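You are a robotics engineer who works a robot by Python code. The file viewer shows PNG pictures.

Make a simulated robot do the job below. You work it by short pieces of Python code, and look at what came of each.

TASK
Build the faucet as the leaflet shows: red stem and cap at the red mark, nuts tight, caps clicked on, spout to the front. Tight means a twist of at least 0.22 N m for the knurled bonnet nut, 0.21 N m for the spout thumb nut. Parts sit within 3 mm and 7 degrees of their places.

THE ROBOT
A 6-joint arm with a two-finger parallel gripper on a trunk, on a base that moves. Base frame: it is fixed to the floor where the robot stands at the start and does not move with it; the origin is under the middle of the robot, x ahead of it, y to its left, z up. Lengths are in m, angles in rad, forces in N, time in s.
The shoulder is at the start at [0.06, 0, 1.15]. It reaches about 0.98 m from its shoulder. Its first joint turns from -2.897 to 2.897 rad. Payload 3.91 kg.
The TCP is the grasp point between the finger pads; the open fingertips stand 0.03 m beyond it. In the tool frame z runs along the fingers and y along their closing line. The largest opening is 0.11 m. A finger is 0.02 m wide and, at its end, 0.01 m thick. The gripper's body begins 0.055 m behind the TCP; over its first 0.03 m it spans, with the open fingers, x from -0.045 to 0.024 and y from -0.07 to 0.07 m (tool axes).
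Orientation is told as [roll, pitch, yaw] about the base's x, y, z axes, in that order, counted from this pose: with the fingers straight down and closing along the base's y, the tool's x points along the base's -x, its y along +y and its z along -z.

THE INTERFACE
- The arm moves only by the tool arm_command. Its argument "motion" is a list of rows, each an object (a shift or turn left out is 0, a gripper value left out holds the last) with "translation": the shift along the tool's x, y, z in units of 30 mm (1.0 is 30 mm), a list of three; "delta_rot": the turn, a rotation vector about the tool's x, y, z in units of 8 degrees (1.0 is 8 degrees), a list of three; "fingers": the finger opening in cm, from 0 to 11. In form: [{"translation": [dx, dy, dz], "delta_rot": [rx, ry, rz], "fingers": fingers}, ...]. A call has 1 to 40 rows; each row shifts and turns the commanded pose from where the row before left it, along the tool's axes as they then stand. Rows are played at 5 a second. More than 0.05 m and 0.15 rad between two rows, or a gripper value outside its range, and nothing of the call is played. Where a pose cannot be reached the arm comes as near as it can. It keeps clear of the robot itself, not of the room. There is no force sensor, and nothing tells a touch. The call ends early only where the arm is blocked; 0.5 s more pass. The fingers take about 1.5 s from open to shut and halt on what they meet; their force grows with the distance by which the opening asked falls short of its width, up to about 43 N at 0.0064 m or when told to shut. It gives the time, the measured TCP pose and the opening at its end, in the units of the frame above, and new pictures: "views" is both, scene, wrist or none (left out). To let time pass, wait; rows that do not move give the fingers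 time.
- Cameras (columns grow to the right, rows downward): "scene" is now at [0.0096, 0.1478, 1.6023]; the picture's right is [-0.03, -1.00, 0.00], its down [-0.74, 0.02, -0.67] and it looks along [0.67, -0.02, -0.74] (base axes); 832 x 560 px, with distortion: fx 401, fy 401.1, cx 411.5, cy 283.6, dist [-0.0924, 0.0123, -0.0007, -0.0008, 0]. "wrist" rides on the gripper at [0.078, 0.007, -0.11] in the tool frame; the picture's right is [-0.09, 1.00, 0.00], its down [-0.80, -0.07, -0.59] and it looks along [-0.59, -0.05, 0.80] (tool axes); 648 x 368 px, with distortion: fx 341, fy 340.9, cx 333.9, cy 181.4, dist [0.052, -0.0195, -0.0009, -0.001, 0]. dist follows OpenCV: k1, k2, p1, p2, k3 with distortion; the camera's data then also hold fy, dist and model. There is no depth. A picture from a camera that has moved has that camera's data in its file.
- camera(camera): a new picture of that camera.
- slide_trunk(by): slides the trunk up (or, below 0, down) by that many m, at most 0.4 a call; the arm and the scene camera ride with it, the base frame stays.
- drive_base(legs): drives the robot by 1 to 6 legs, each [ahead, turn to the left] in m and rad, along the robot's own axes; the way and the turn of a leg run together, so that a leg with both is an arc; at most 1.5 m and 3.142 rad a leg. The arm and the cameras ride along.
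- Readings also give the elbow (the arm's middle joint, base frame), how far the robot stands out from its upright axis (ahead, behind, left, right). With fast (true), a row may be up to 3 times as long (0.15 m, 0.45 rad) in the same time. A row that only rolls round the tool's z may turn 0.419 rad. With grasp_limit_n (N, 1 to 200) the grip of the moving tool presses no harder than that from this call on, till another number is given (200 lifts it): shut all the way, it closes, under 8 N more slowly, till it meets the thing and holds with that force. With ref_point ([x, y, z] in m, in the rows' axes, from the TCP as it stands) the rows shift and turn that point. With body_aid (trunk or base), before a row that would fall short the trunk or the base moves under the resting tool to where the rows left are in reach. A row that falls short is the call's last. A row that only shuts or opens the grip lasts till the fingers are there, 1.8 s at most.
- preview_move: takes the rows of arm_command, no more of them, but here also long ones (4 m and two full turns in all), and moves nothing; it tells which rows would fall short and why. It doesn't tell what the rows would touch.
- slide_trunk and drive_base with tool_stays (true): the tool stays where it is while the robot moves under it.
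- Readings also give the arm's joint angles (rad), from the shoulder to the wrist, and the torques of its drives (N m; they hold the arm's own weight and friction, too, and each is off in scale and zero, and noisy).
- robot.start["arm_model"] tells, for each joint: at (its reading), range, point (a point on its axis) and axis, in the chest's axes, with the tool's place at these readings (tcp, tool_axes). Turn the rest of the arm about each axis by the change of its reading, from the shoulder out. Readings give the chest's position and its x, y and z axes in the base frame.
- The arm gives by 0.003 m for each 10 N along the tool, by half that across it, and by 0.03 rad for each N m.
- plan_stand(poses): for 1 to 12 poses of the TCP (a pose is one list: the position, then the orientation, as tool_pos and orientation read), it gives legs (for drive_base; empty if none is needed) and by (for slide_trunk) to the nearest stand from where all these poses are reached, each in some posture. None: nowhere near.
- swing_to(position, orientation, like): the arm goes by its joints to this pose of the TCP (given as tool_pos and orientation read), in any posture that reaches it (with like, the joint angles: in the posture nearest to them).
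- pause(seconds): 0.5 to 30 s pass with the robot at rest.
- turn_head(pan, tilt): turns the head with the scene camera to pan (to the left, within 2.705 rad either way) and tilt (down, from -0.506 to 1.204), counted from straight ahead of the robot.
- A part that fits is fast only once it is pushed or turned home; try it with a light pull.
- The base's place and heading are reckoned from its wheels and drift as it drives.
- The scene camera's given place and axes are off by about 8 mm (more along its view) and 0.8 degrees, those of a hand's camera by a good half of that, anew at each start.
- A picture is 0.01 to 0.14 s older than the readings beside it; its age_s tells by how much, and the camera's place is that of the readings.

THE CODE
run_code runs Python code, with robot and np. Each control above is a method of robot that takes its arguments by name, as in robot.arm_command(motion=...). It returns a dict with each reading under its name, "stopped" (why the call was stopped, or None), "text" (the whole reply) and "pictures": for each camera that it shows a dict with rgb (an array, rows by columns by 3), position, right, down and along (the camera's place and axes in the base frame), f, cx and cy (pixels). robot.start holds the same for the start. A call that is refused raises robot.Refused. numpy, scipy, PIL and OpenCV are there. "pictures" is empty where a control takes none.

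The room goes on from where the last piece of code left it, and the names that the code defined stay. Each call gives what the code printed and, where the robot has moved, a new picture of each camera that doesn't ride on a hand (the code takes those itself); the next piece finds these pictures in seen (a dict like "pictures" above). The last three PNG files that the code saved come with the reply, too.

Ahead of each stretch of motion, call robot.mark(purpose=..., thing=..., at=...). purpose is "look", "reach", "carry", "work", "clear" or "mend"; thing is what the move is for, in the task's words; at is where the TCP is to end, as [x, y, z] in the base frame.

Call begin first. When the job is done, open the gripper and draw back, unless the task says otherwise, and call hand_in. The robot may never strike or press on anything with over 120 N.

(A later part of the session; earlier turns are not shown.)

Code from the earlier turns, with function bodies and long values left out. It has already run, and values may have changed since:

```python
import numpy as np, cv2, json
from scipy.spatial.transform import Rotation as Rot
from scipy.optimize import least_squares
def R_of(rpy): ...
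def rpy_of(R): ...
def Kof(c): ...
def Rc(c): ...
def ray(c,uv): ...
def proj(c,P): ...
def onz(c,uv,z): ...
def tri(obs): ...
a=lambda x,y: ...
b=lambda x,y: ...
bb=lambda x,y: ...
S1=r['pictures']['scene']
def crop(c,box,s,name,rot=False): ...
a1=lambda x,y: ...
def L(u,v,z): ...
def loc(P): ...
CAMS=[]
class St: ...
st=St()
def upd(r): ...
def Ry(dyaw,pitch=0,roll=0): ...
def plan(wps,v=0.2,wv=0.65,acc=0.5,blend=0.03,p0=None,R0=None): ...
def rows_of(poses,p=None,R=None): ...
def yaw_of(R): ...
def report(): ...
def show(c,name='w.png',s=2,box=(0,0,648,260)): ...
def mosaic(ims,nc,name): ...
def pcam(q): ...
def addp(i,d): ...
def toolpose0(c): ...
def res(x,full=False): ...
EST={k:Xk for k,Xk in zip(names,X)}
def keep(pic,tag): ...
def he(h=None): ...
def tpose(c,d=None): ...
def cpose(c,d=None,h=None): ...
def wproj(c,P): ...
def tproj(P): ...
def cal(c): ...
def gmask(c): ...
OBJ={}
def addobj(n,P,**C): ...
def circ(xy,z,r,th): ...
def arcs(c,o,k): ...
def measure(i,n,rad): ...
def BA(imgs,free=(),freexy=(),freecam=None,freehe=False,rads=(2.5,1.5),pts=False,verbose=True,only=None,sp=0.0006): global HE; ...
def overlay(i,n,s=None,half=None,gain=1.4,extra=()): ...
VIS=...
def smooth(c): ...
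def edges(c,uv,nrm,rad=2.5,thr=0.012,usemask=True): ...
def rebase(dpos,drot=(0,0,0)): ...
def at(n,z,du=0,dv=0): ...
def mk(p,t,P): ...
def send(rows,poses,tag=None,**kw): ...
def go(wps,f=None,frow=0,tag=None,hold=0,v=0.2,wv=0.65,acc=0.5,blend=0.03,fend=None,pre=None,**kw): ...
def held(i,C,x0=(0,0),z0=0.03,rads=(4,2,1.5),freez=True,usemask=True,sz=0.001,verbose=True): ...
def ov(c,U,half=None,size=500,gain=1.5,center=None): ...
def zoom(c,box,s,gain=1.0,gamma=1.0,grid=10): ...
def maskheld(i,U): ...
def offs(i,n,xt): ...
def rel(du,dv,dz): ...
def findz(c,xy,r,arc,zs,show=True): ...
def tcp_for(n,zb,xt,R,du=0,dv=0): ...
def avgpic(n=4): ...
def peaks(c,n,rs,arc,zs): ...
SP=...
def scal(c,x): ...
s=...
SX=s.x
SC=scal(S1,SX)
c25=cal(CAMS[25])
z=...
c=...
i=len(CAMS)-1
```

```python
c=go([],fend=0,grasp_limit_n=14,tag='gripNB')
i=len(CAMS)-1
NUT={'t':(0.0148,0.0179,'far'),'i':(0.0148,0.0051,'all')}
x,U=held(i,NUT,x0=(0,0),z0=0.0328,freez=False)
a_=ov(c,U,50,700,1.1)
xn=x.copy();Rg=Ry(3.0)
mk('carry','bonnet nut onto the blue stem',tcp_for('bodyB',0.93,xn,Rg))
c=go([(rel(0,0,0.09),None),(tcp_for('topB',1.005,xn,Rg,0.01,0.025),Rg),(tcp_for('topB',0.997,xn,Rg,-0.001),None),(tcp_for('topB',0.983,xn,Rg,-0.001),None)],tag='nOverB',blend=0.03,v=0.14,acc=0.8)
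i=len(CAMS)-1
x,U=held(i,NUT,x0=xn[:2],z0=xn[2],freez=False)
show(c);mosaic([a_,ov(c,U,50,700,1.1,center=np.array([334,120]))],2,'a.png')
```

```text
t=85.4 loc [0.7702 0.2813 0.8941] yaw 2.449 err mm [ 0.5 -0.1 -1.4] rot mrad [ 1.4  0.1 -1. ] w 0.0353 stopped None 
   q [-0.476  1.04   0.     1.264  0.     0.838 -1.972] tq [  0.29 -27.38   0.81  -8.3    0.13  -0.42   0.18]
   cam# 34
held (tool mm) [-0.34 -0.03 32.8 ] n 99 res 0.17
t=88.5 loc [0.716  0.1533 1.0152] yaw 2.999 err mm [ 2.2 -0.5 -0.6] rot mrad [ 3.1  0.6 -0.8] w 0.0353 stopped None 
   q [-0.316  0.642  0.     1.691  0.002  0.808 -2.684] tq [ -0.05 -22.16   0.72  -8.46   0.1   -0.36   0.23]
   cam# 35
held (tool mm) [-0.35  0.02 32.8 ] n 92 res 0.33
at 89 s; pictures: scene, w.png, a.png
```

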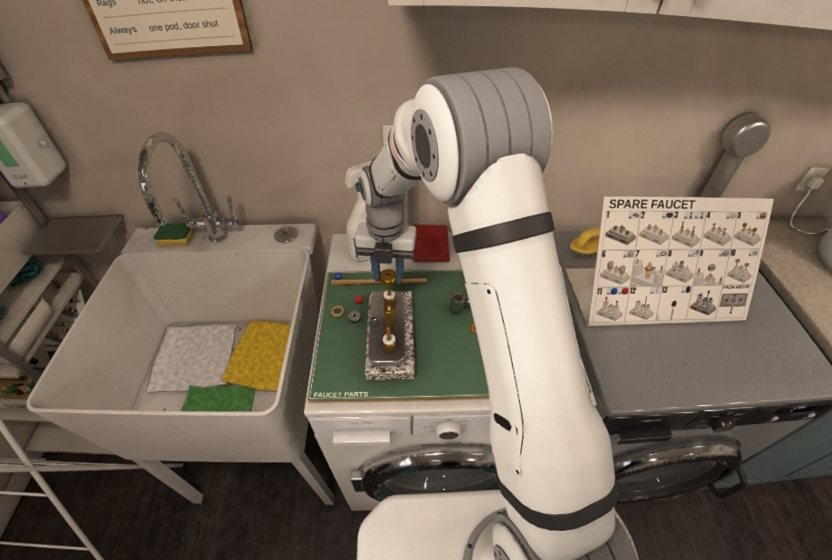

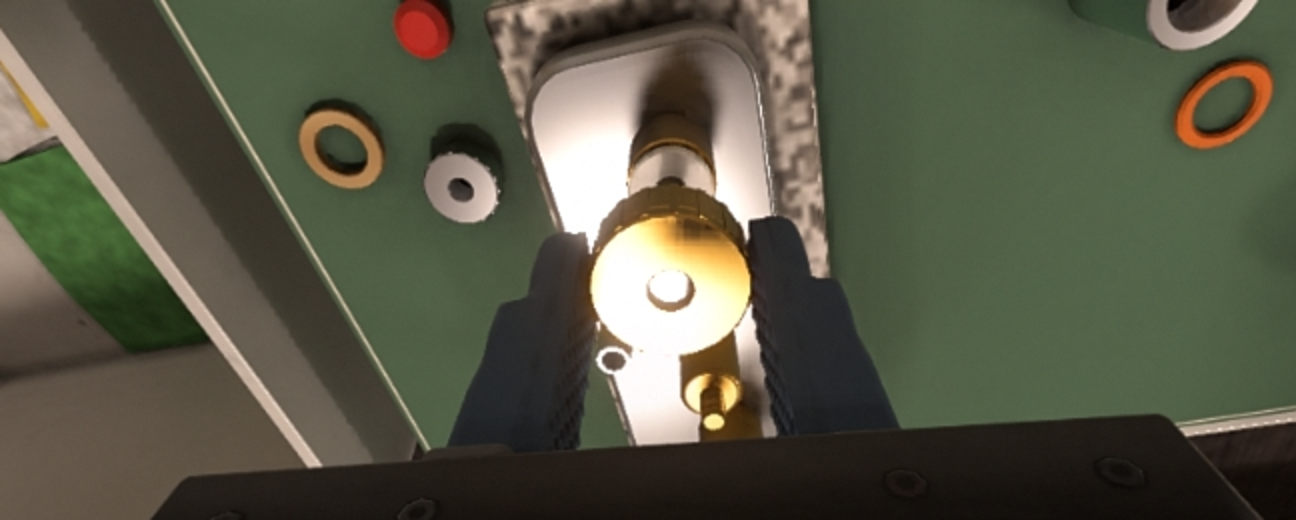

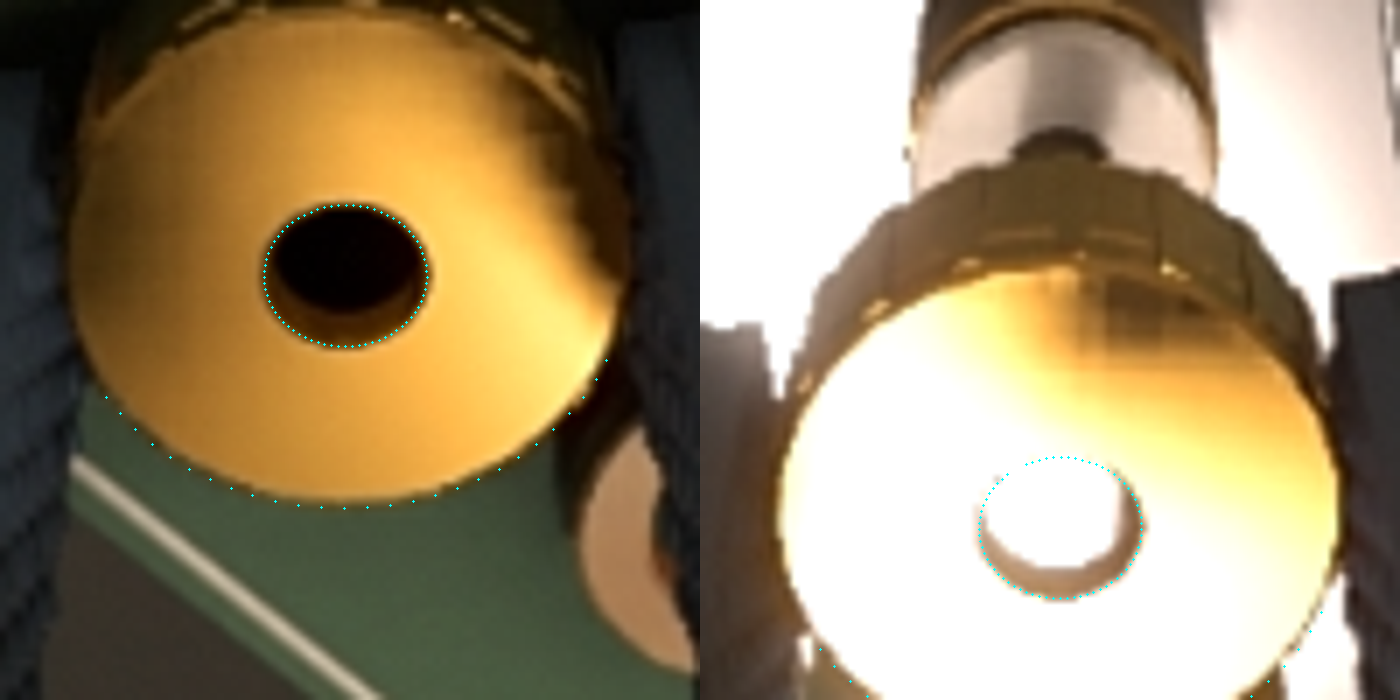

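```python
addobj('ring',at('rstem',0),o=(0.8655,0.0148,'far'),i=(0.8655,0.0096,'near','o'))
addobj('redcap',EST['redcap'],t=(0.8675,0.0095,'far'),b=(0.8615,0.0095,'near'))
EST['bluecap'],e=tri([(cal(CAMS[i]),b(*uv)) for i,uv in[(10,(1241,447)),(20,(933,410)),(30,(152,119)),(32,(53,161)),(33,(375,45))]]);print(loc(EST['bluecap']),e)
addobj('bluecap',EST['bluecap'],t=(0.8675,0.0095,'far'),b=(0.8615,0.0095,'near'))
for i in(20,30,33): VIS[i]+=['ring','redcap']
VIS[30]+=['bluecap'];VIS[20]+=['bluecap'];VIS[33]+=['bluecap'];VIS[15]+=['redcap'];VIS[9]+=['redcap'];VIS[25]+=['redcap']
VIS[32]=['nutB','ring','redcap','bluecap'];BA([32],only=['nutB'],rads=(3,1.5),verbose=False)
BA([9,15,20,25,30,32,33],free=['ring','redcap','bluecap'],freecam=[30,32,33],rads=(3,1.5))
i=35;maskheld(i,np.r_[U,[[300,110],[334,92],[368,108]]])
VIS[i]=['thumb','oring','ring','redcap'];BA([i],rads=(3,1.5));offs(i,'bodyB',xn);offs(i,'topB',xn)
mosaic([overlay(35,n,300) for n in VIS[35]+['bodyB']]+[overlay(i,n,300) for i,n in[(33,'redcap'),(32,'redcap'),(32,'bluecap'),(33,'bluecap'),(20,'bluecap')]],5,'a.png')
```

```text
[0.8432 0.2878 0.8671] [array([1.3, 0.5]), array([ 0.5, -0.8]), array([ 0.2, -0.2]), array([-1.4, -1.7]), array([ 0.6, -1. ])]
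edge med px 0.21 n=1493
 img 30 wTipB tcp [0.7156 0.1532 1.0116] dp [ 0.52 -0.13  0.23] [ 0.6 -0.6  0.6] true-cmd [ 1.4  -0.28 -0.67] [ 0.7 -0.9 -3.3]
 img 32 wDownB tcp [0.7139 0.1541 0.9642] dp [ 1.01 -0.23  0.35] [ 0.1 -0.5 -0.2] true-cmd [1.44 0.42 0.17] [ 1.4 -1.1 -2.4]
 img 33 atNutB tcp [0.7715 0.2819 0.8942] dp [1.01 0.3  0.34] [ 0.4 -0.3  0.4] true-cmd [ 1.71  0.51 -1.34] [ 1.9 -1.1 -2.6]
  ring [0.7292 0.2787] sd [0.09 0.13] {'o': (0.8664, 14.76), 'i': (0.8664, 9.61)}
  redcap [0.7617 0.2294] sd [0.07 0.06] {'t': (0.8697, 8.92), 'b': (0.8614, 8.84)}
  bluecap [0.8431 0.2866] sd [0.13 0.29] {'t': (0.8703, 8.97), 'b': (0.8617, 8.92)}
edge med px 0.14 n=172
 img 35 nOverB tcp [0.7165 0.1539 1.0147] dp [ 0.3   0.28 -0.44] [-0.1 -0.1 -1.8] true-cmd [ 2.65  0.01 -1.13] [ 3.  -0.5 -3.2]
to bodyB need mm [-1.96 -0.69] point z 0.9819
to topB need mm [-1.66 -0.11] point z 0.9819
at 89 s; pictures: a.png
```

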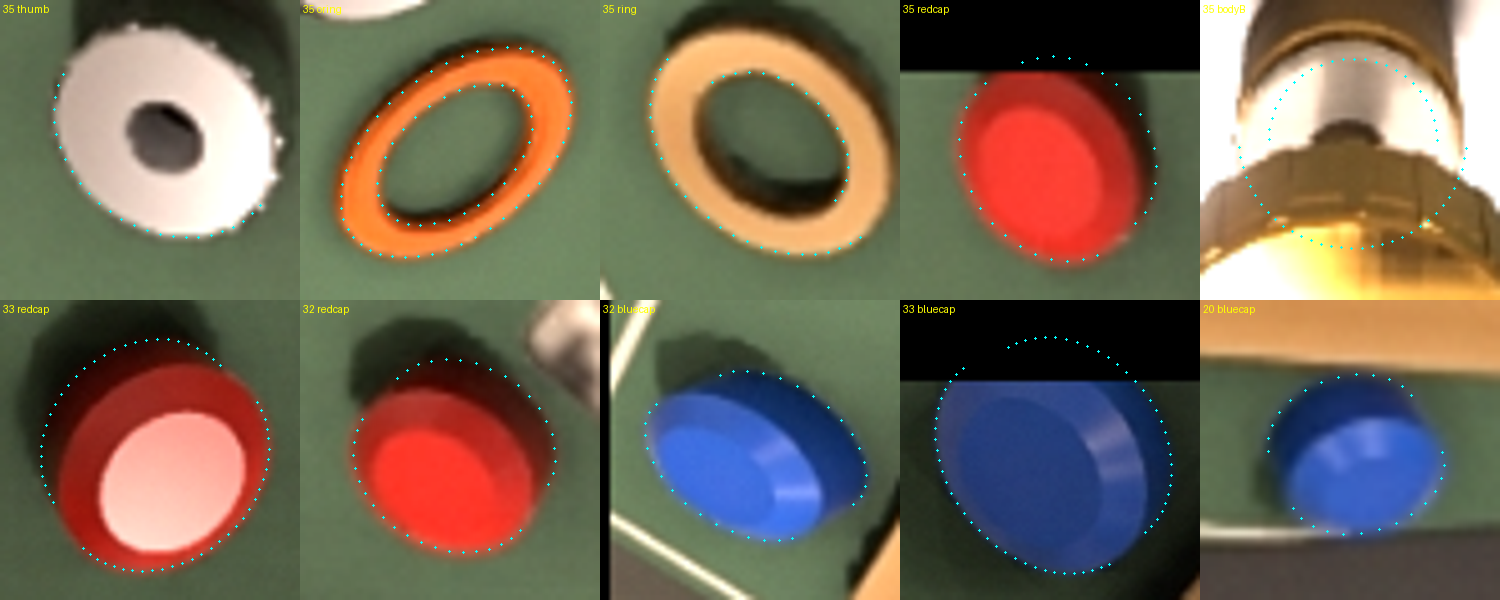

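```python
c=go([(rel(-0.0019,-0.0005,-0.010),None),(rel(-0.0017,-0.0005,-0.022),None),(rel(-0.0015,-0.0005,-0.044),None)],v=0.04,acc=0.6,blend=0.003,tag='nLowB')
i=len(CAMS)-1
x,U=held(i,{'t':NUT['t']},x0=xn[:2],z0=xn[2],freez=False)
VIS[i]=['thumb','oring','ring'];BA([i],rads=(3,1.5));d,z=offs(i,'bodyB',xn)
show(c);zoom(c,(274,60,394,200),6,1.0).save('a.png')
```

```text
t=90.6 loc [0.7118 0.1539 0.9712] yaw 2.999 err mm [-0.5  0.6 -0.6] rot mrad [ 3.1  0.6 -0.8] w 0.0353 stopped None 
   q [-0.318  0.709  0.     1.714  0.002  0.717 -2.683] tq [ -0.02 -23.29   0.74  -7.61   0.18  -0.38   0.22]
   cam# 36
held (tool mm) [ 0.   -0.39 32.8 ] n 23 res 0.19
edge med px 0.19 n=105
 img 36 nLowB tcp [0.7141 0.154  0.9704] dp [ 1.28 -0.03  0.02] [-0.6 -0.3 -1.3] true-cmd [ 1.75  0.65 -1.44] [ 1.8  0.1 -2.9]
to bodyB need mm [ 0.45 -0.79] point z 0.9376
at 91 s; pictures: scene, w.png, a.png
```

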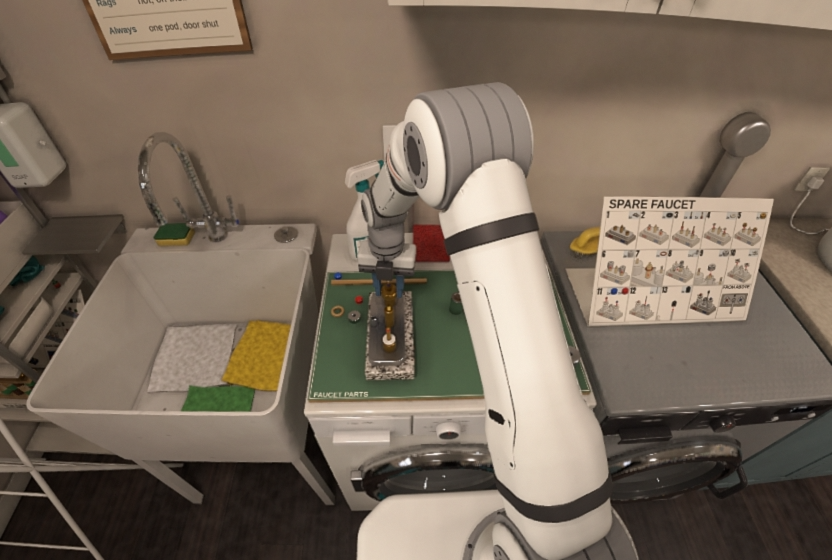

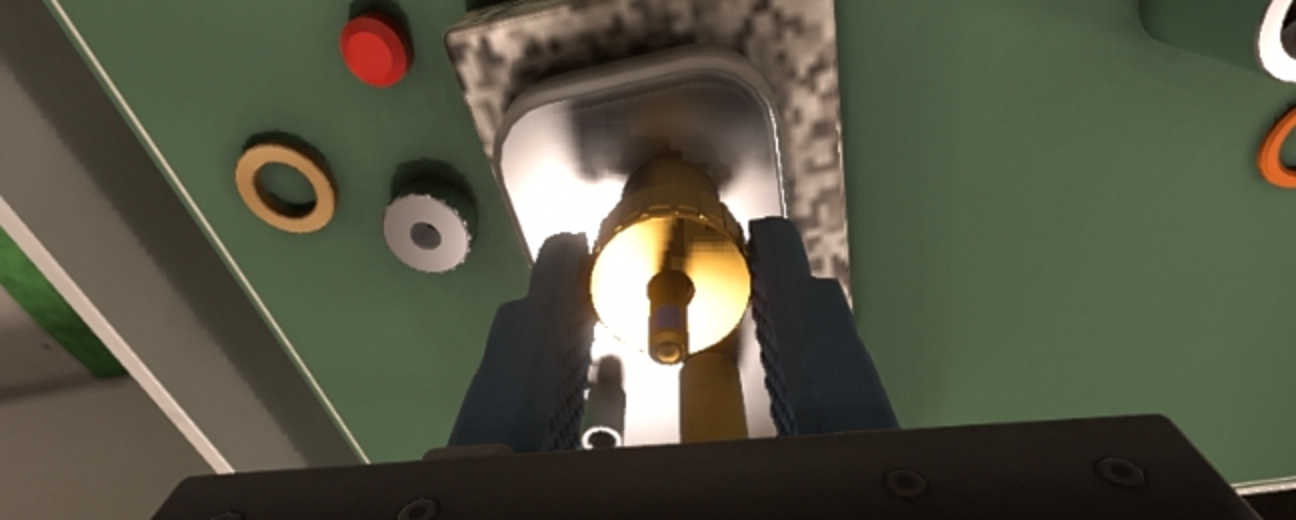

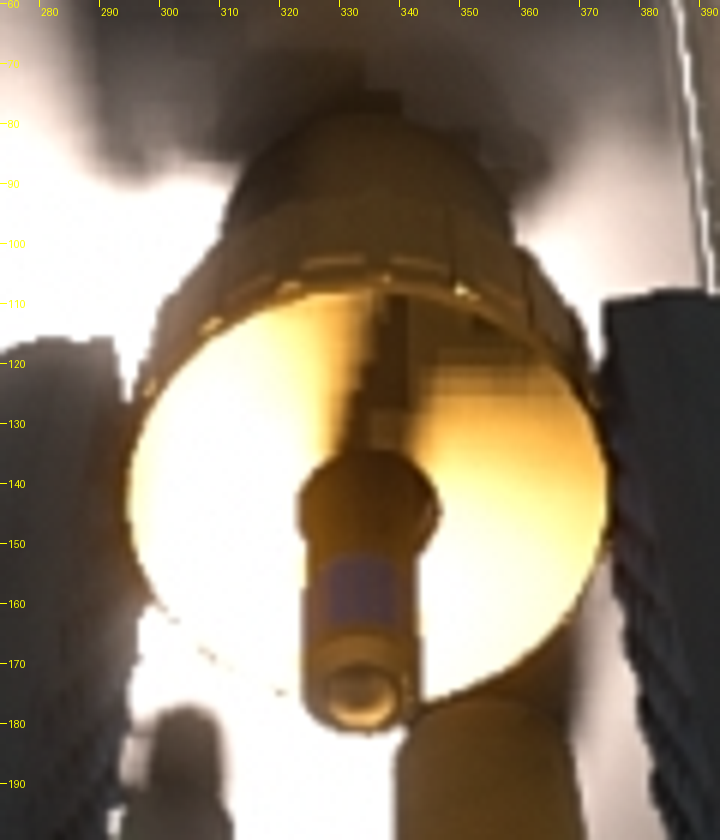

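```python
c=go([(rel(0.0004,-0.0005,-0.003),None),(rel(0.0004,-0.0005,-0.0115),None)],v=0.02,tag='nSetB')
i=len(CAMS)-1
VIS[i]=['thumb','oring','ring','redcap'];BA([i],rads=(3,1.5));d,z=offs(i,'bodyB',xn)
zoom(c,(274,60,394,200),6,1.0).save('a.png')
```

```text
t=92.2 loc [0.7138 0.1524 0.9625] yaw 2.999 err mm [ 1.1 -0.5  2.2] rot mrad [ 2.8 -1.4 -0.8] w 0.0354 stopped None 
   q [-0.318  0.724  0.     1.71   0.002  0.705 -2.684] tq [  0.43 -18.02   0.67  -6.05   0.12  -0.56   0.2 ]
   cam# 37
edge med px 0.16 n=133
 img 37 nSetB tcp [0.7147 0.1537 0.963 ] dp [0.82 0.78 0.01] [ 0.2 -0.1 -1.1] true-cmd [2.04 0.8  2.75] [ 2.5 -2.3 -2.6]
to bodyB need mm [-0.31 -0.46] point z 0.9302
at 92 s; pictures: scene, a.png
```

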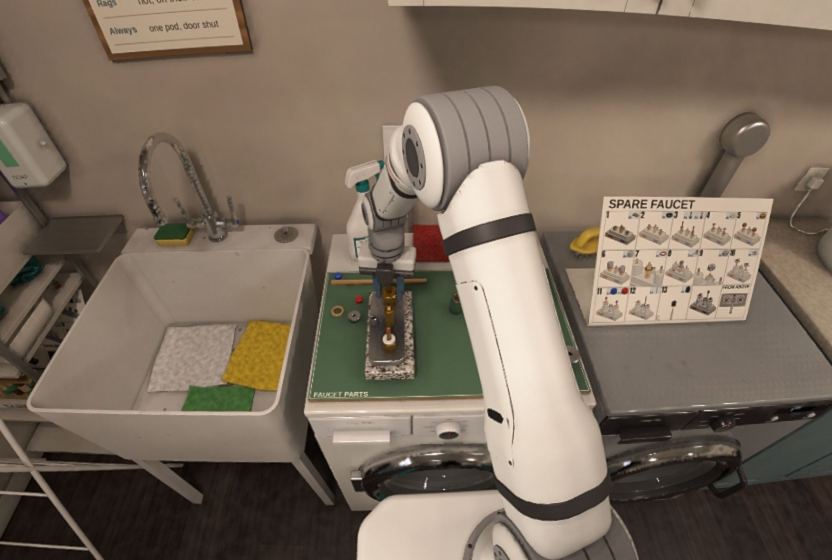

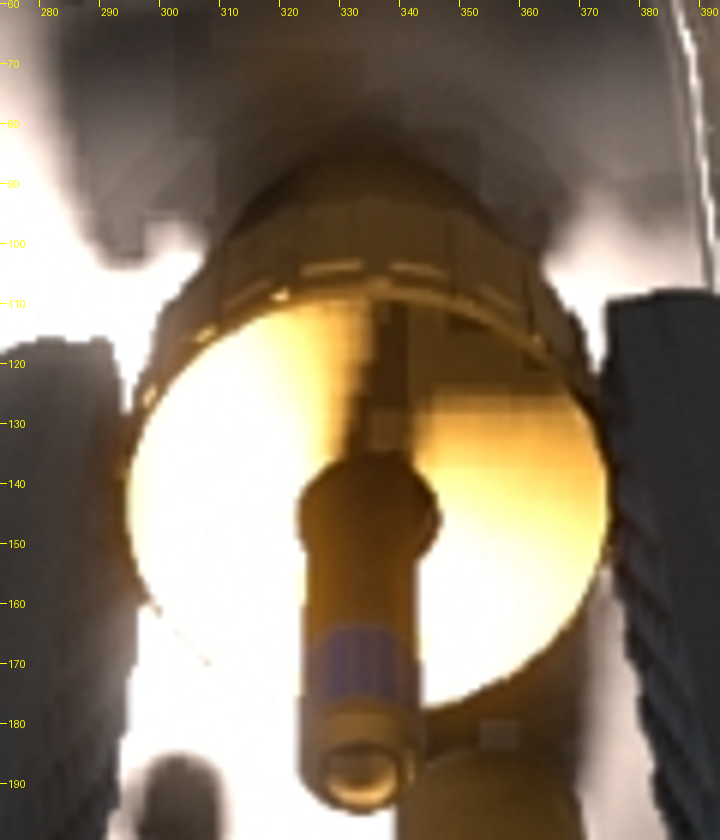

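```python
def twist(dyaw,dz=0,xt=(0,0,0),w=0.3,tag=None,dxy=(0,0),pre=None,fend=None,hold=0,**kw):
    n=max(2,int(np.ceil(abs(dyaw)/w))+1);wt=np.ones(n);wt[0]=wt[-1]=0.5;s=np.cumsum(wt)/wt.sum()
    xt=np.array(xt,float);C=st.cp+st.cR@xt;ps=[]
    for f in s:
        R=st.cR@Rot.from_rotvec([0,0,-dyaw*f]).as_matrix();ps.append((C+L(dxy[0]*f,dxy[1]*f,dz*f)-R@xt,R))
    ps+=[ps[-1]]*hold
    if pre is not None: ps=[(st.cp,st.cR)]+ps
    if fend is not None: ps+=[ps[-1]]
    rows=rows_of(ps)
    if pre is not None: rows[0]['fingers']=float(pre)
    if fend is not None: rows[-1]['fingers']=float(fend)
    return send(rows,ps,tag,**kw)
mk('work','bonnet nut on the blue stem',st.cp)
c=twist(-2.0,dz=-0.0003,xt=(-0.0005,0,0),tag='turnB1')
a_=zoom(c,(274,60,394,200),6,1.3)
mosaic([a_],1,'a.png')
```

```text
t=94.3 loc [0.7134 0.1522 0.9619] yaw 1.001 err mm [ 1.4 -0.3  1.9] rot mrad [ 5.6 -2.4  1. ] w 0.0354 stopped None 
   q [-0.316  0.724  0.     1.716  0.007  0.696 -0.693] tq [  1.33 -19.4    0.71  -4.97   0.06   0.23   0.17]
   cam# 38
at 94 s; pictures: scene, a.png
```

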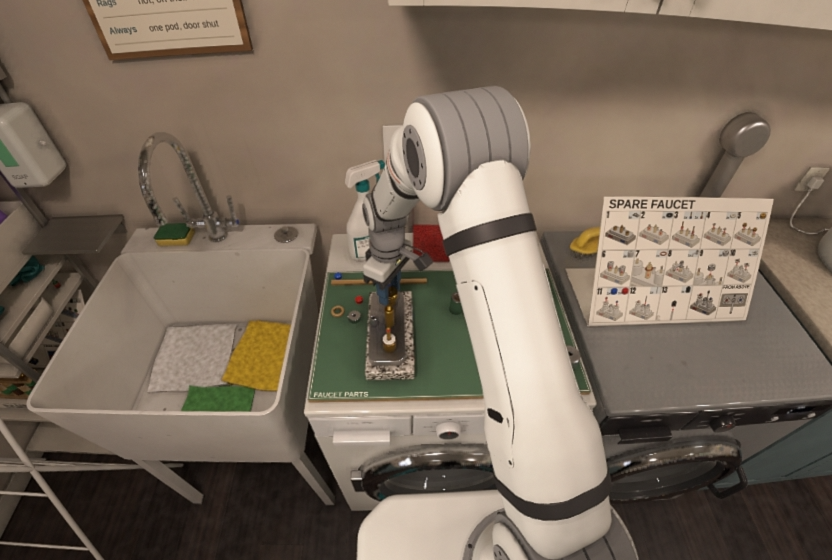

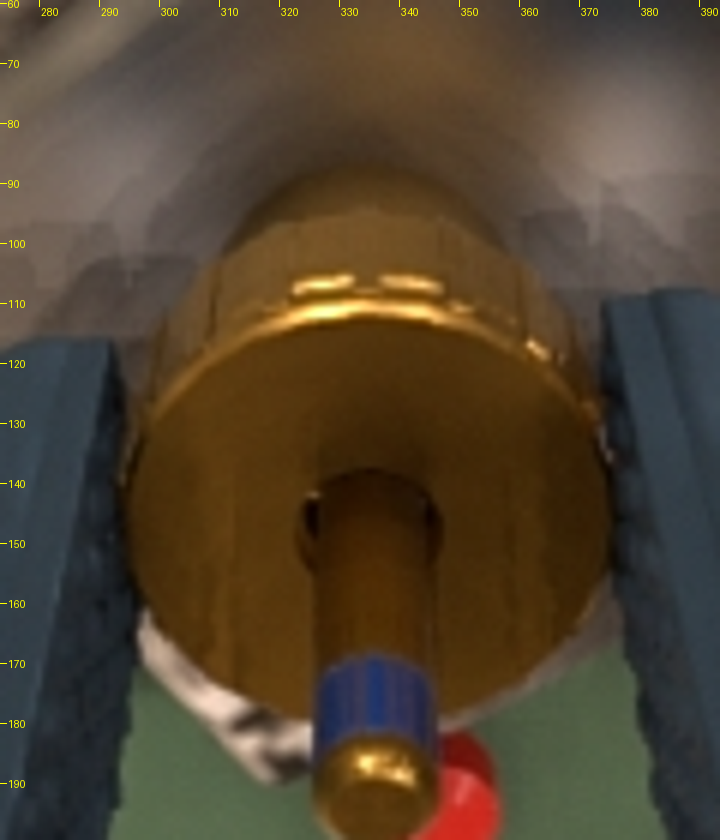

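```python
i=38;VIS[i]=['thumb','whA','ring','redcap','guide','bluecap'];VIS[i].remove('whA');BA([i],rads=(3,1.5))
def nutz(i,n,r,zs): 
    print('far',end=' ');findz(CAMS[i],OBJ[n]['xy'],r,1.0,zs)
for j in(37,38):
    nutz(j,'bodyB',0.0177,np.arange(0.938,0.95,0.0001))
    p,R=tpose(CAMS[j]);print('axis in tool',R.T@(at('bodyB',0.94)-p))
x,U=held(38,{'t':(0.0148,0.0177,'far'),'i':(0.0148,0.0051,'near')},x0=(-0.0015,0),z0=0.032,sz=0.002)
show(c);ov(c,U,50,700,1.5).save('a.png')
```

```text
edge med px 0.34 n=63
 img 38 turnB1 tcp [0.7138 0.1525 0.9614] dp [ 0.48  0.2  -0.32] [ 0.2 -0.2  0.3] true-cmd [ 1.9  -0.01  1.39] [ 5.7 -4.   1.4]
far [(0.9449, 0.15), (0.9491, 0.01), (0.9474, 0.008), (0.9401, 0.004)]
axis in tool [-0.0006  0.0004  0.023 ]
far [(0.9452, 0.094), (0.9485, 0.019), (0.9395, 0.005)]
axis in tool [-0.0008  0.0002  0.0214]
held (tool mm) [-0.69  0.08 31.07] n 58 res 0.38
at 94 s; pictures: w.png, a.png
```

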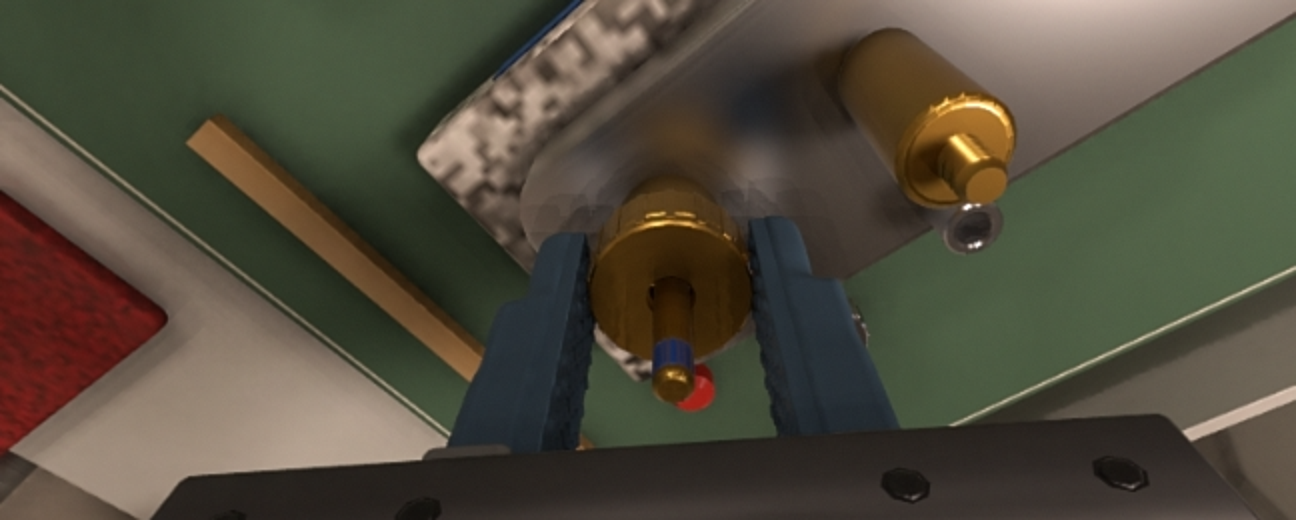

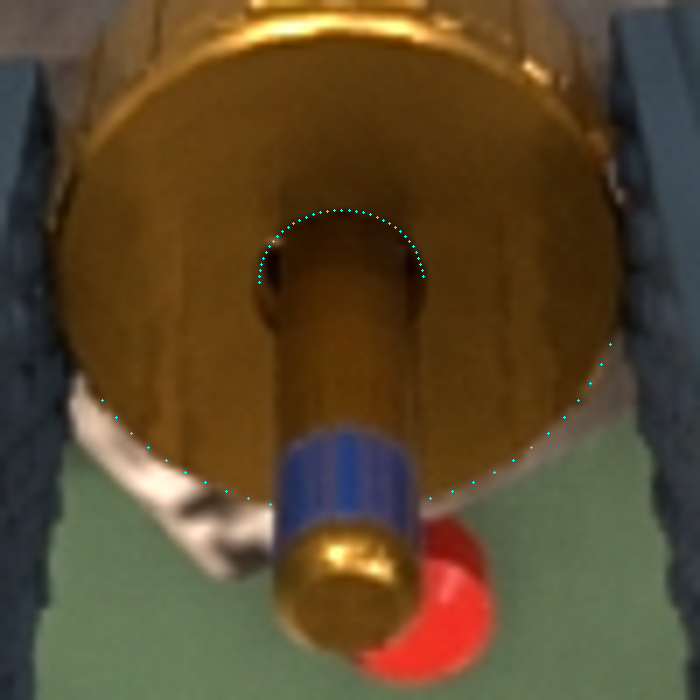

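```python
c=twist(-1.8,dz=-0.0003,xt=(-0.0007,0,0),tag='turnB2')
i=len(CAMS)-1;VIS[i]=['oring','spout','redcap','ring'];BA([i],rads=(3,1.5));nutz(i,'bodyB',0.0177,np.arange(0.938,0.95,0.0001))
x,U=held(i,{'t':(0.0148,0.0177,'far'),'i':(0.0148,0.0051,'near')},x0=(-0.001,0),z0=0.031,sz=0.002)
show(c);mosaic([zoom(CAMS[j],(284,80,384,200),5,1.5) for j in(37,38,i)],3,'a.png')
```

```text
t=96.0 loc [0.7135 0.1526 0.9614] yaw -0.799 err mm [ 1.6 -1.   1.7] rot mrad [-0.7  0.7  1. ] w 0.0354 stopped None 
   q [-0.318  0.728  0.     1.71   0.     0.707  1.117] tq [  0.31 -20.98   0.72  -5.83   0.35  -0.01   0.24]
   cam# 39
edge med px 0.25 n=95
 img 39 turnB2 tcp [0.7133 0.1541 0.9618] dp [-0.22  0.84  0.51] [-0.4  0.2  0.9] true-cmd [1.45 0.5  2.14] [-2.   1.1  0.9]
far [(0.9451, 0.073), (0.9489, 0.013), (0.9472, 0.008), (0.939, 0.005)]
held (tool mm) [-1.09  0.08 31.35] n 62 res 0.33
at 96 s; pictures: scene, w.png, a.png
```

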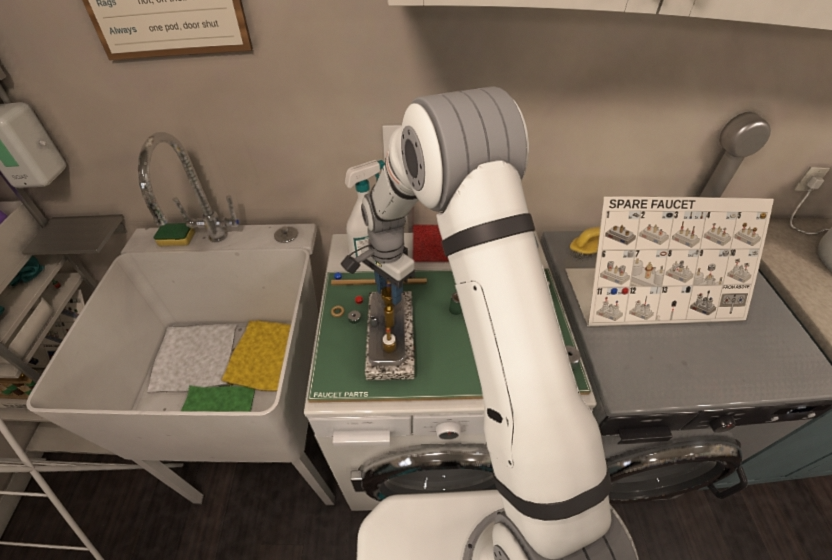

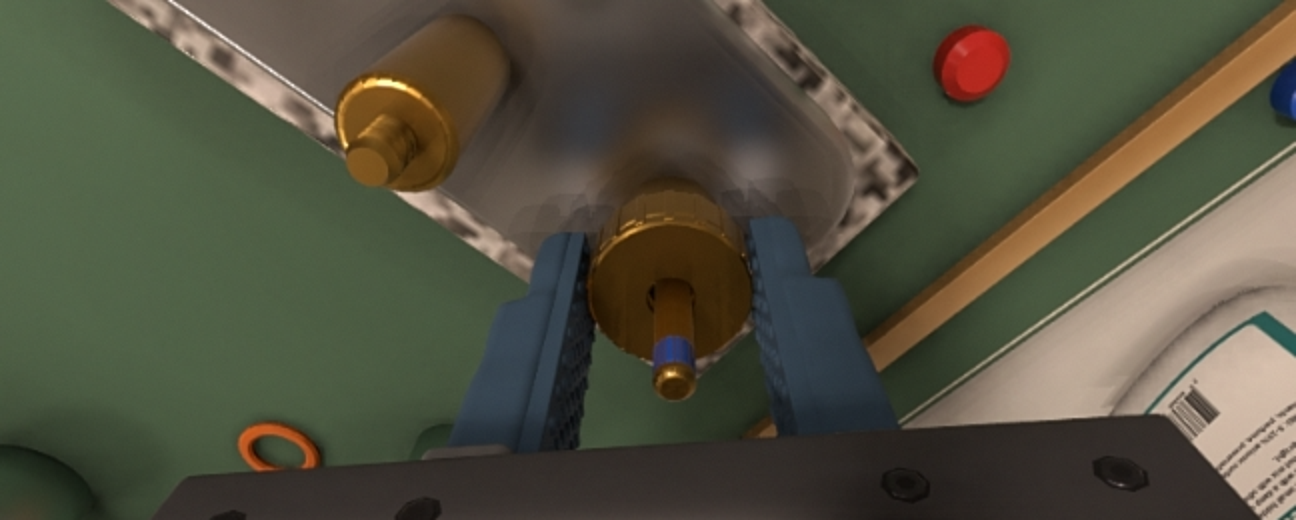

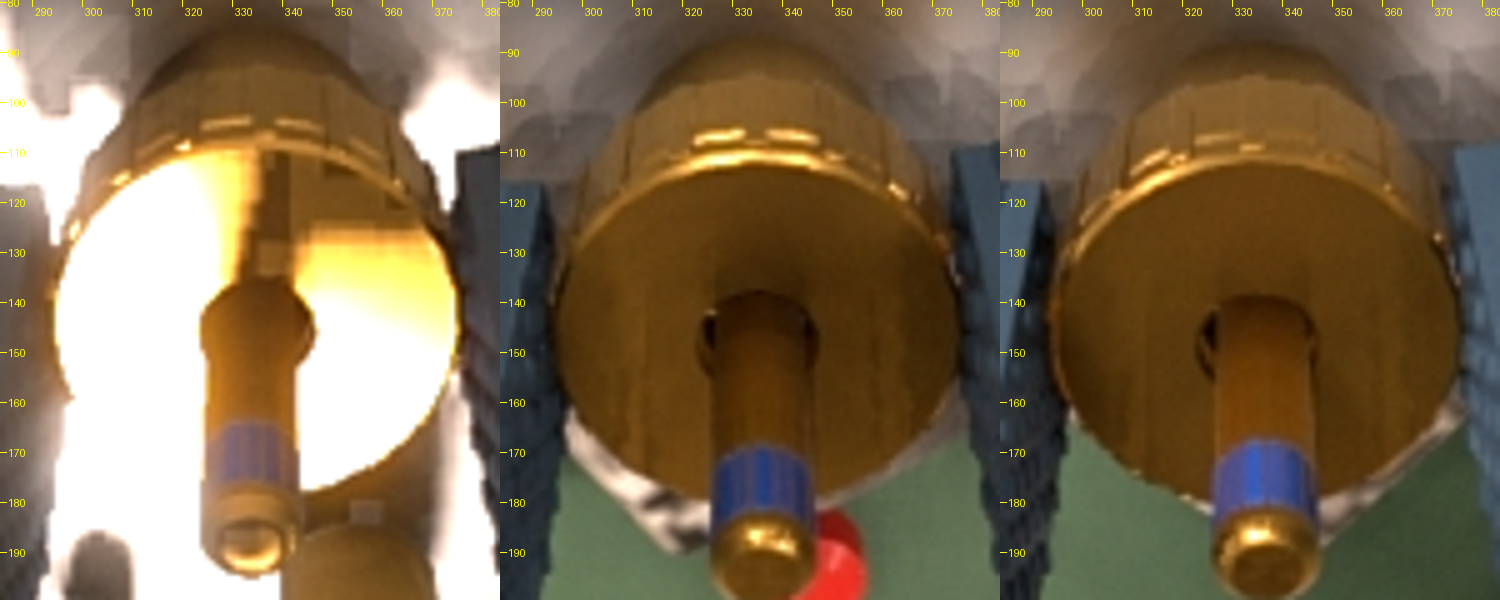

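```python
c=twist(-1.8,dz=-0.0006,xt=(-0.0009,0,0),tag='turnB3')
i=len(CAMS)-1;VIS[i]=['oring','spout','thumb','redcap','whB'];VIS[i].remove('whB');BA([i],rads=(3,1.5));nutz(i,'bodyB',0.0177,np.arange(0.938,0.95,0.0001))
x,U=held(i,{'t':(0.0148,0.0177,'far'),'i':(0.0148,0.0051,'near')},x0=(-0.001,0),z0=0.031,sz=0.002)
show(c);mosaic([zoom(CAMS[j],(284,80,384,200),5,1.5) for j in(38,39,i)],3,'a.png')
```

```text
t=97.7 loc [0.7141 0.1537 0.9607] yaw -2.601 err mm [0.9 0.2 1.6] rot mrad [-1.5  2.6 -1. ] w 0.0354 stopped None 
   q [-0.319  0.73   0.     1.707 -0.002  0.707  2.918] tq [ -1.15 -21.11   0.72  -7.5    0.56  -0.61   0.18]
   cam# 40
edge med px 0.29 n=57
 img 40 turnB3 tcp [0.7152 0.1542 0.9607] dp [ 0.94  0.68 -0.39] [ 0.5 -0.1  0.6] true-cmd [1.96 0.79 1.56] [-1.8  3.1 -0.8]
far [(0.9444, 0.039), (0.9467, 0.034)]
held (tool mm) [-0.43  0.11 30.12] n 61 res 0.29
at 98 s; pictures: scene, w.png, a.png
```

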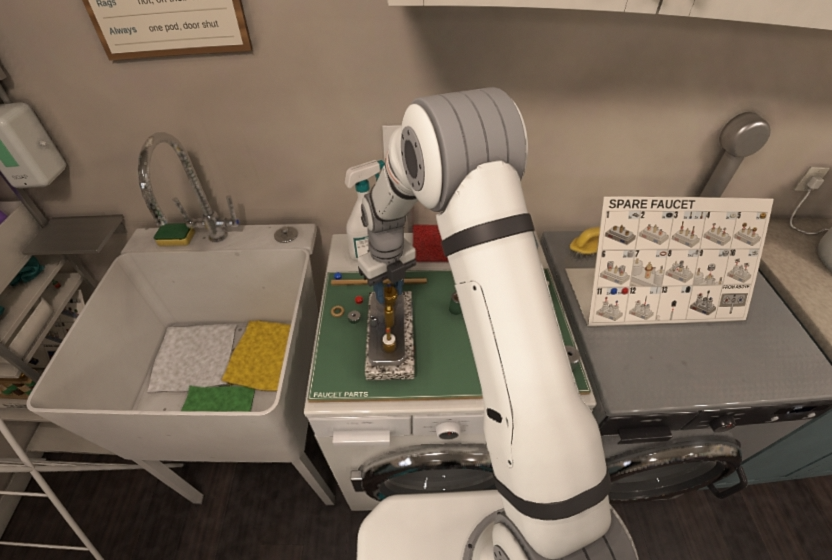

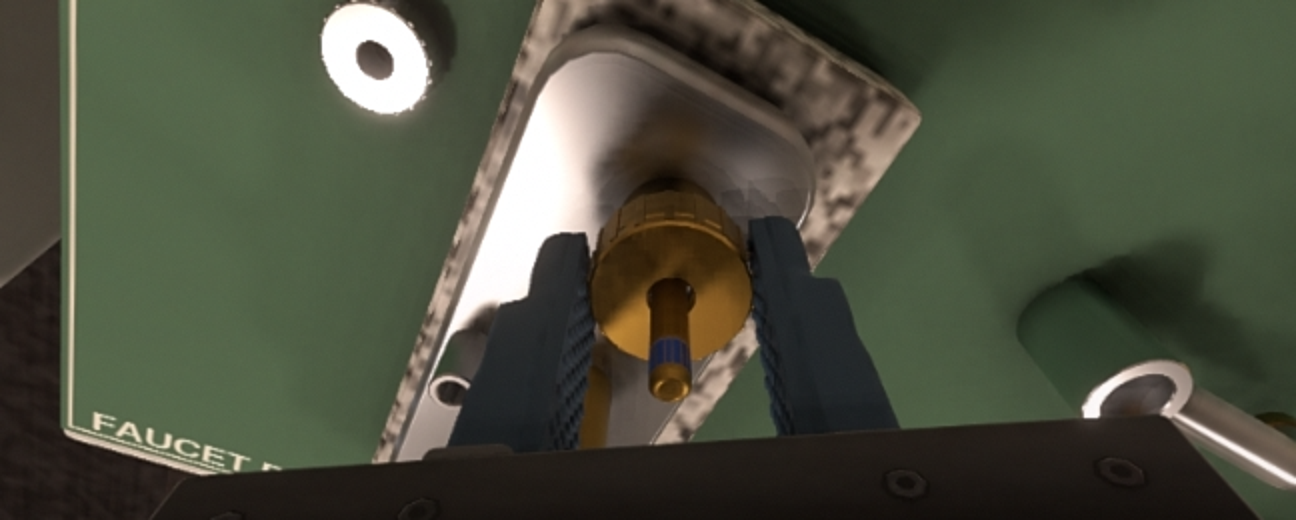

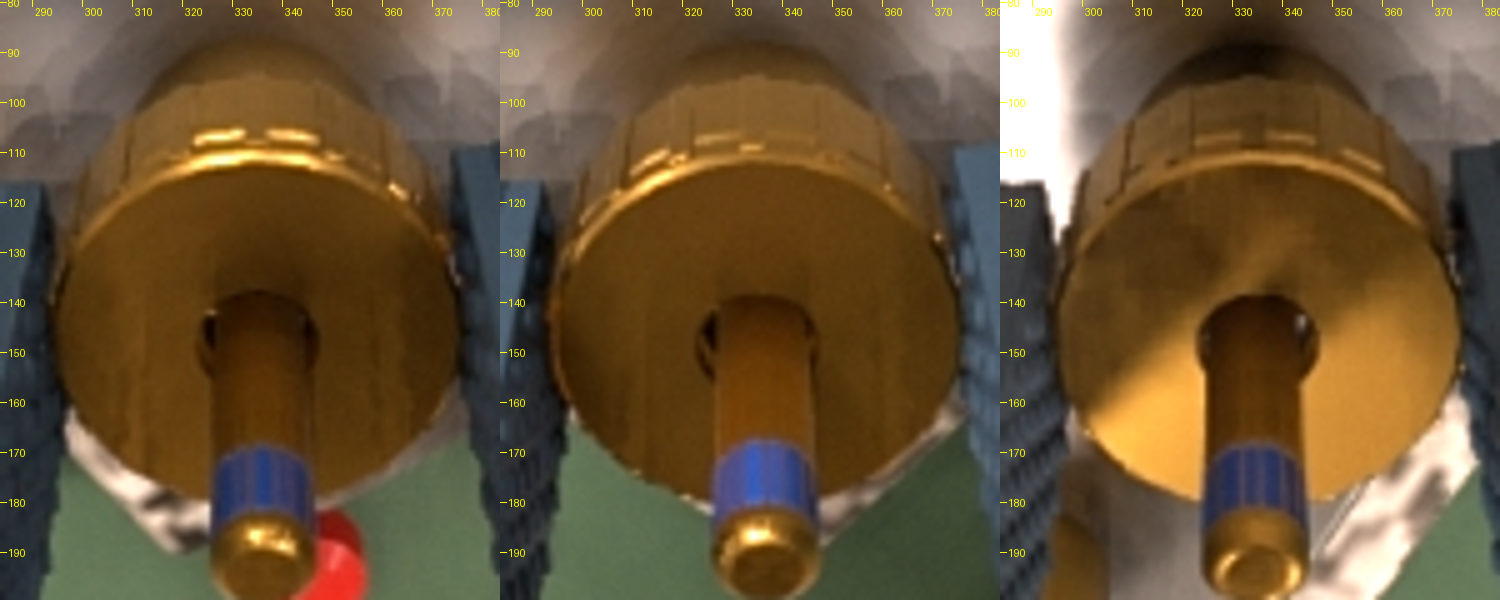

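```python
for j in(36,37,38,39,40):
    c=CAMS[j];print(j,'base',end=' ');findz(c,OBJ['bodyB']['xy'],0.013,-0.9,np.arange(0.903,0.911,0.0001))
    print('   nut bottom',end=' ');findz(c,OBJ['bodyB']['xy'],0.018,-0.8,np.arange(0.925,0.94,0.0001))
mosaic([zoom(CAMS[j],(304,78,364,118),10,2.2) for j in(37,38,39,40)],2,'a.png')
```

```text
36 base [(0.9092, 0.012)]
   nut bottom [(0.9284, 0.026)]
37 base [(0.9067, 0.046)]
   nut bottom [(0.9327, 0.025), (0.9266, 0.022), (0.9298, 0.011)]
38 base [(0.9077, 0.037)]
   nut bottom [(0.9299, 0.041), (0.9389, 0.017)]
39 base [(0.908, 0.033)]
   nut bottom [(0.9298, 0.044)]
40 base [(0.9075, 0.079)]
   nut bottom [(0.9286, 0.047), (0.9395, 0.039), (0.9312, 0.017), (0.9369, 0.016)]
at 98 s; pictures: a.png
```

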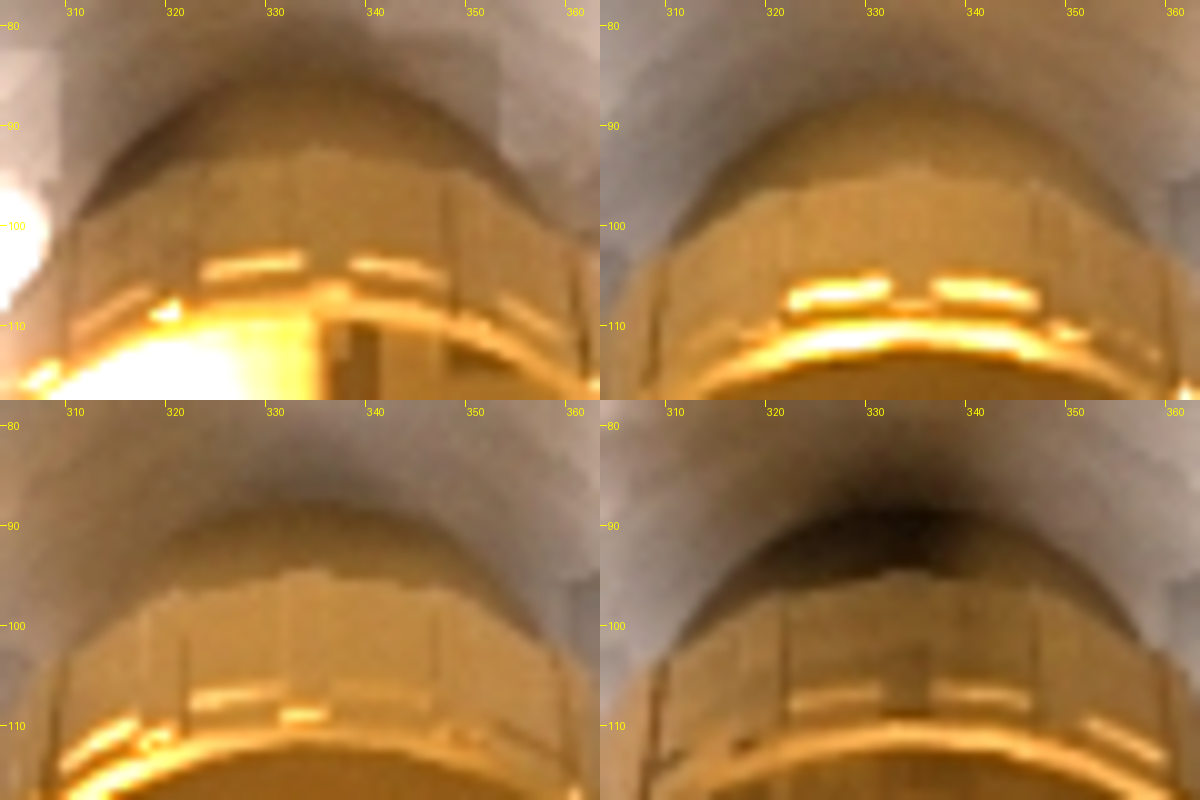

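```python
def depth(i,n):
    c=CAMS[i];print('base',end=' ');findz(c,OBJ[n]['xy'],0.013,-0.9,np.arange(0.903,0.911,0.0001))
    print('   nut bottom',end=' ');findz(c,OBJ[n]['xy'],0.018,-0.8,np.arange(0.921,0.934,0.0001))
    print('   nut top',end=' ');findz(c,OBJ[n]['xy'],0.0177,1.0,np.arange(0.935,0.95,0.0001))
cB=L(0.7127,0.1531,0)
d=loc(cB-st.cp)
twist(5.7,dz=0.0008,dxy=d[:2],w=0.4,pre=4.5,fend=0)
c=twist(-3.0,dz=-0.001,tag='turnB4')
i=len(CAMS)-1;VIS[i]=['thumb','ring','redcap','spout'];BA([i],rads=(3,1.5));depth(i,'bodyB')
mosaic([zoom(CAMS[j],(284,80,384,210),5,1.5) for j in(40,i)],3,'a.png')
```

```text
t=103.0 loc [0.7142 0.1536 0.9608] yaw 3.097 err mm [1.5 0.5 0.9] rot mrad [-1.  -1.  -2.8] w 0.0349 stopped None 
   q [-0.319  0.73   0.     1.707 -0.003  0.707 -2.779] tq [ -1.24 -22.7    0.6   -7.65   0.58  -0.72   0.13]
t=105.6 loc [0.7154 0.1533 0.9593] yaw 0.097 err mm [2.7 0.2 0.4] rot mrad [ 0.9  1.1 -3. ] w 0.0341 stopped None 
   q [-0.318  0.73   0.     1.709  0.     0.705  0.218] tq [ -0.7  -21.89   0.76  -6.39   0.5    0.1    0.19]
   cam# 41
edge med px 0.25 n=149
 img 41 turnB4 tcp [0.7147 0.1537 0.9595] dp [-0.4   0.1  -0.22] [-0.9  0.2  0.9] true-cmd [2.01 0.56 0.61] [-0.8  0.8 -1.6]
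base [(0.9082, 0.024)]
   nut bottom [(0.9287, 0.039), (0.9213, 0.018)]
   nut top [(0.9432, 0.058), (0.9455, 0.021), (0.9488, 0.016)]
at 106 s; pictures: scene, a.png
```

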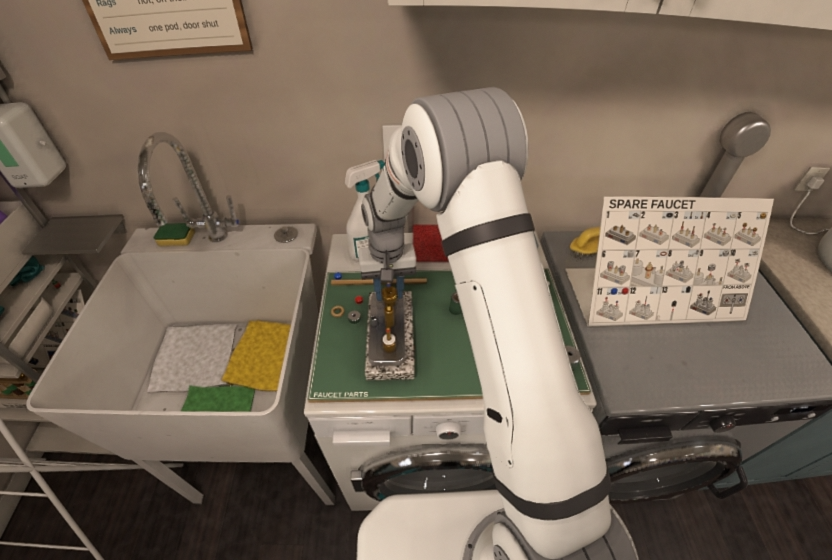

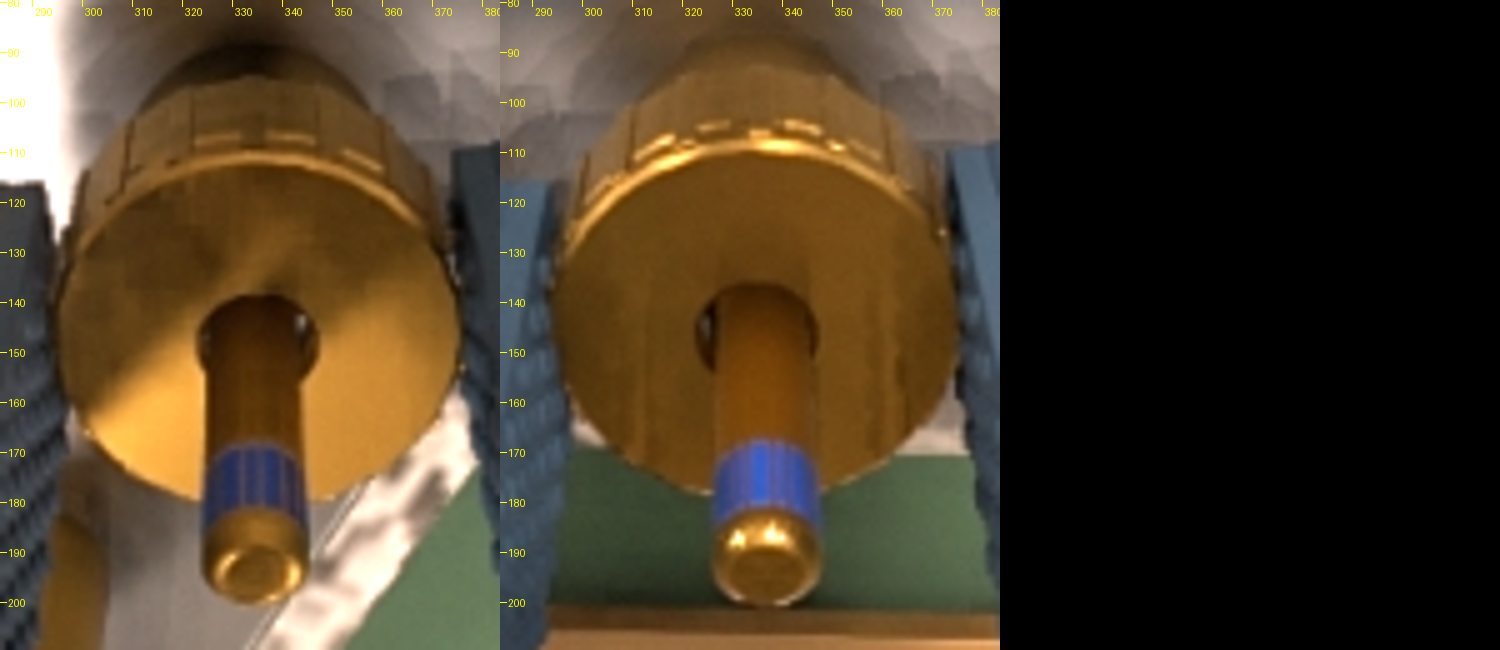

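```python
c=twist(-2.72,dz=-0.0009,dxy=(-0.0002,-0.0001),tag='turnB5')
i=len(CAMS)-1;VIS[i]=['thumb','ring','redcap','spout'];BA([i],rads=(3,1.5));depth(i,'bodyB')
mosaic([zoom(CAMS[j],(284,80,384,210),5,1.5) for j in(40,41,i)],3,'a.png')
```

```text
t=108.1 loc [0.712  0.1531 0.9588] yaw -2.623 err mm [-0.5  0.1  0.8] rot mrad [-2.9  3.  -3. ] w 0.0341 stopped None 
   q [-0.319  0.731  0.     1.709 -0.003  0.705  2.941] tq [ -0.73 -22.69   0.8   -8.57   0.44  -0.94   0.25]
   cam# 42
edge med px 0.27 n=66
 img 42 turnB5 tcp [0.7137 0.1541 0.9581] dp [ 1.37  0.66 -0.74] [ 0.3 -0.3 -0.1] true-cmd [1.21 1.08 0.12] [-2.6  2.9 -3.3]
base [(0.907, 0.055)]
   nut bottom [(0.9267, 0.049), (0.9304, 0.018)]
   nut top [(0.943, 0.052), (0.9492, 0.038), (0.9411, 0.034), (0.9458, 0.031)]
at 108 s; pictures: scene, a.png
```

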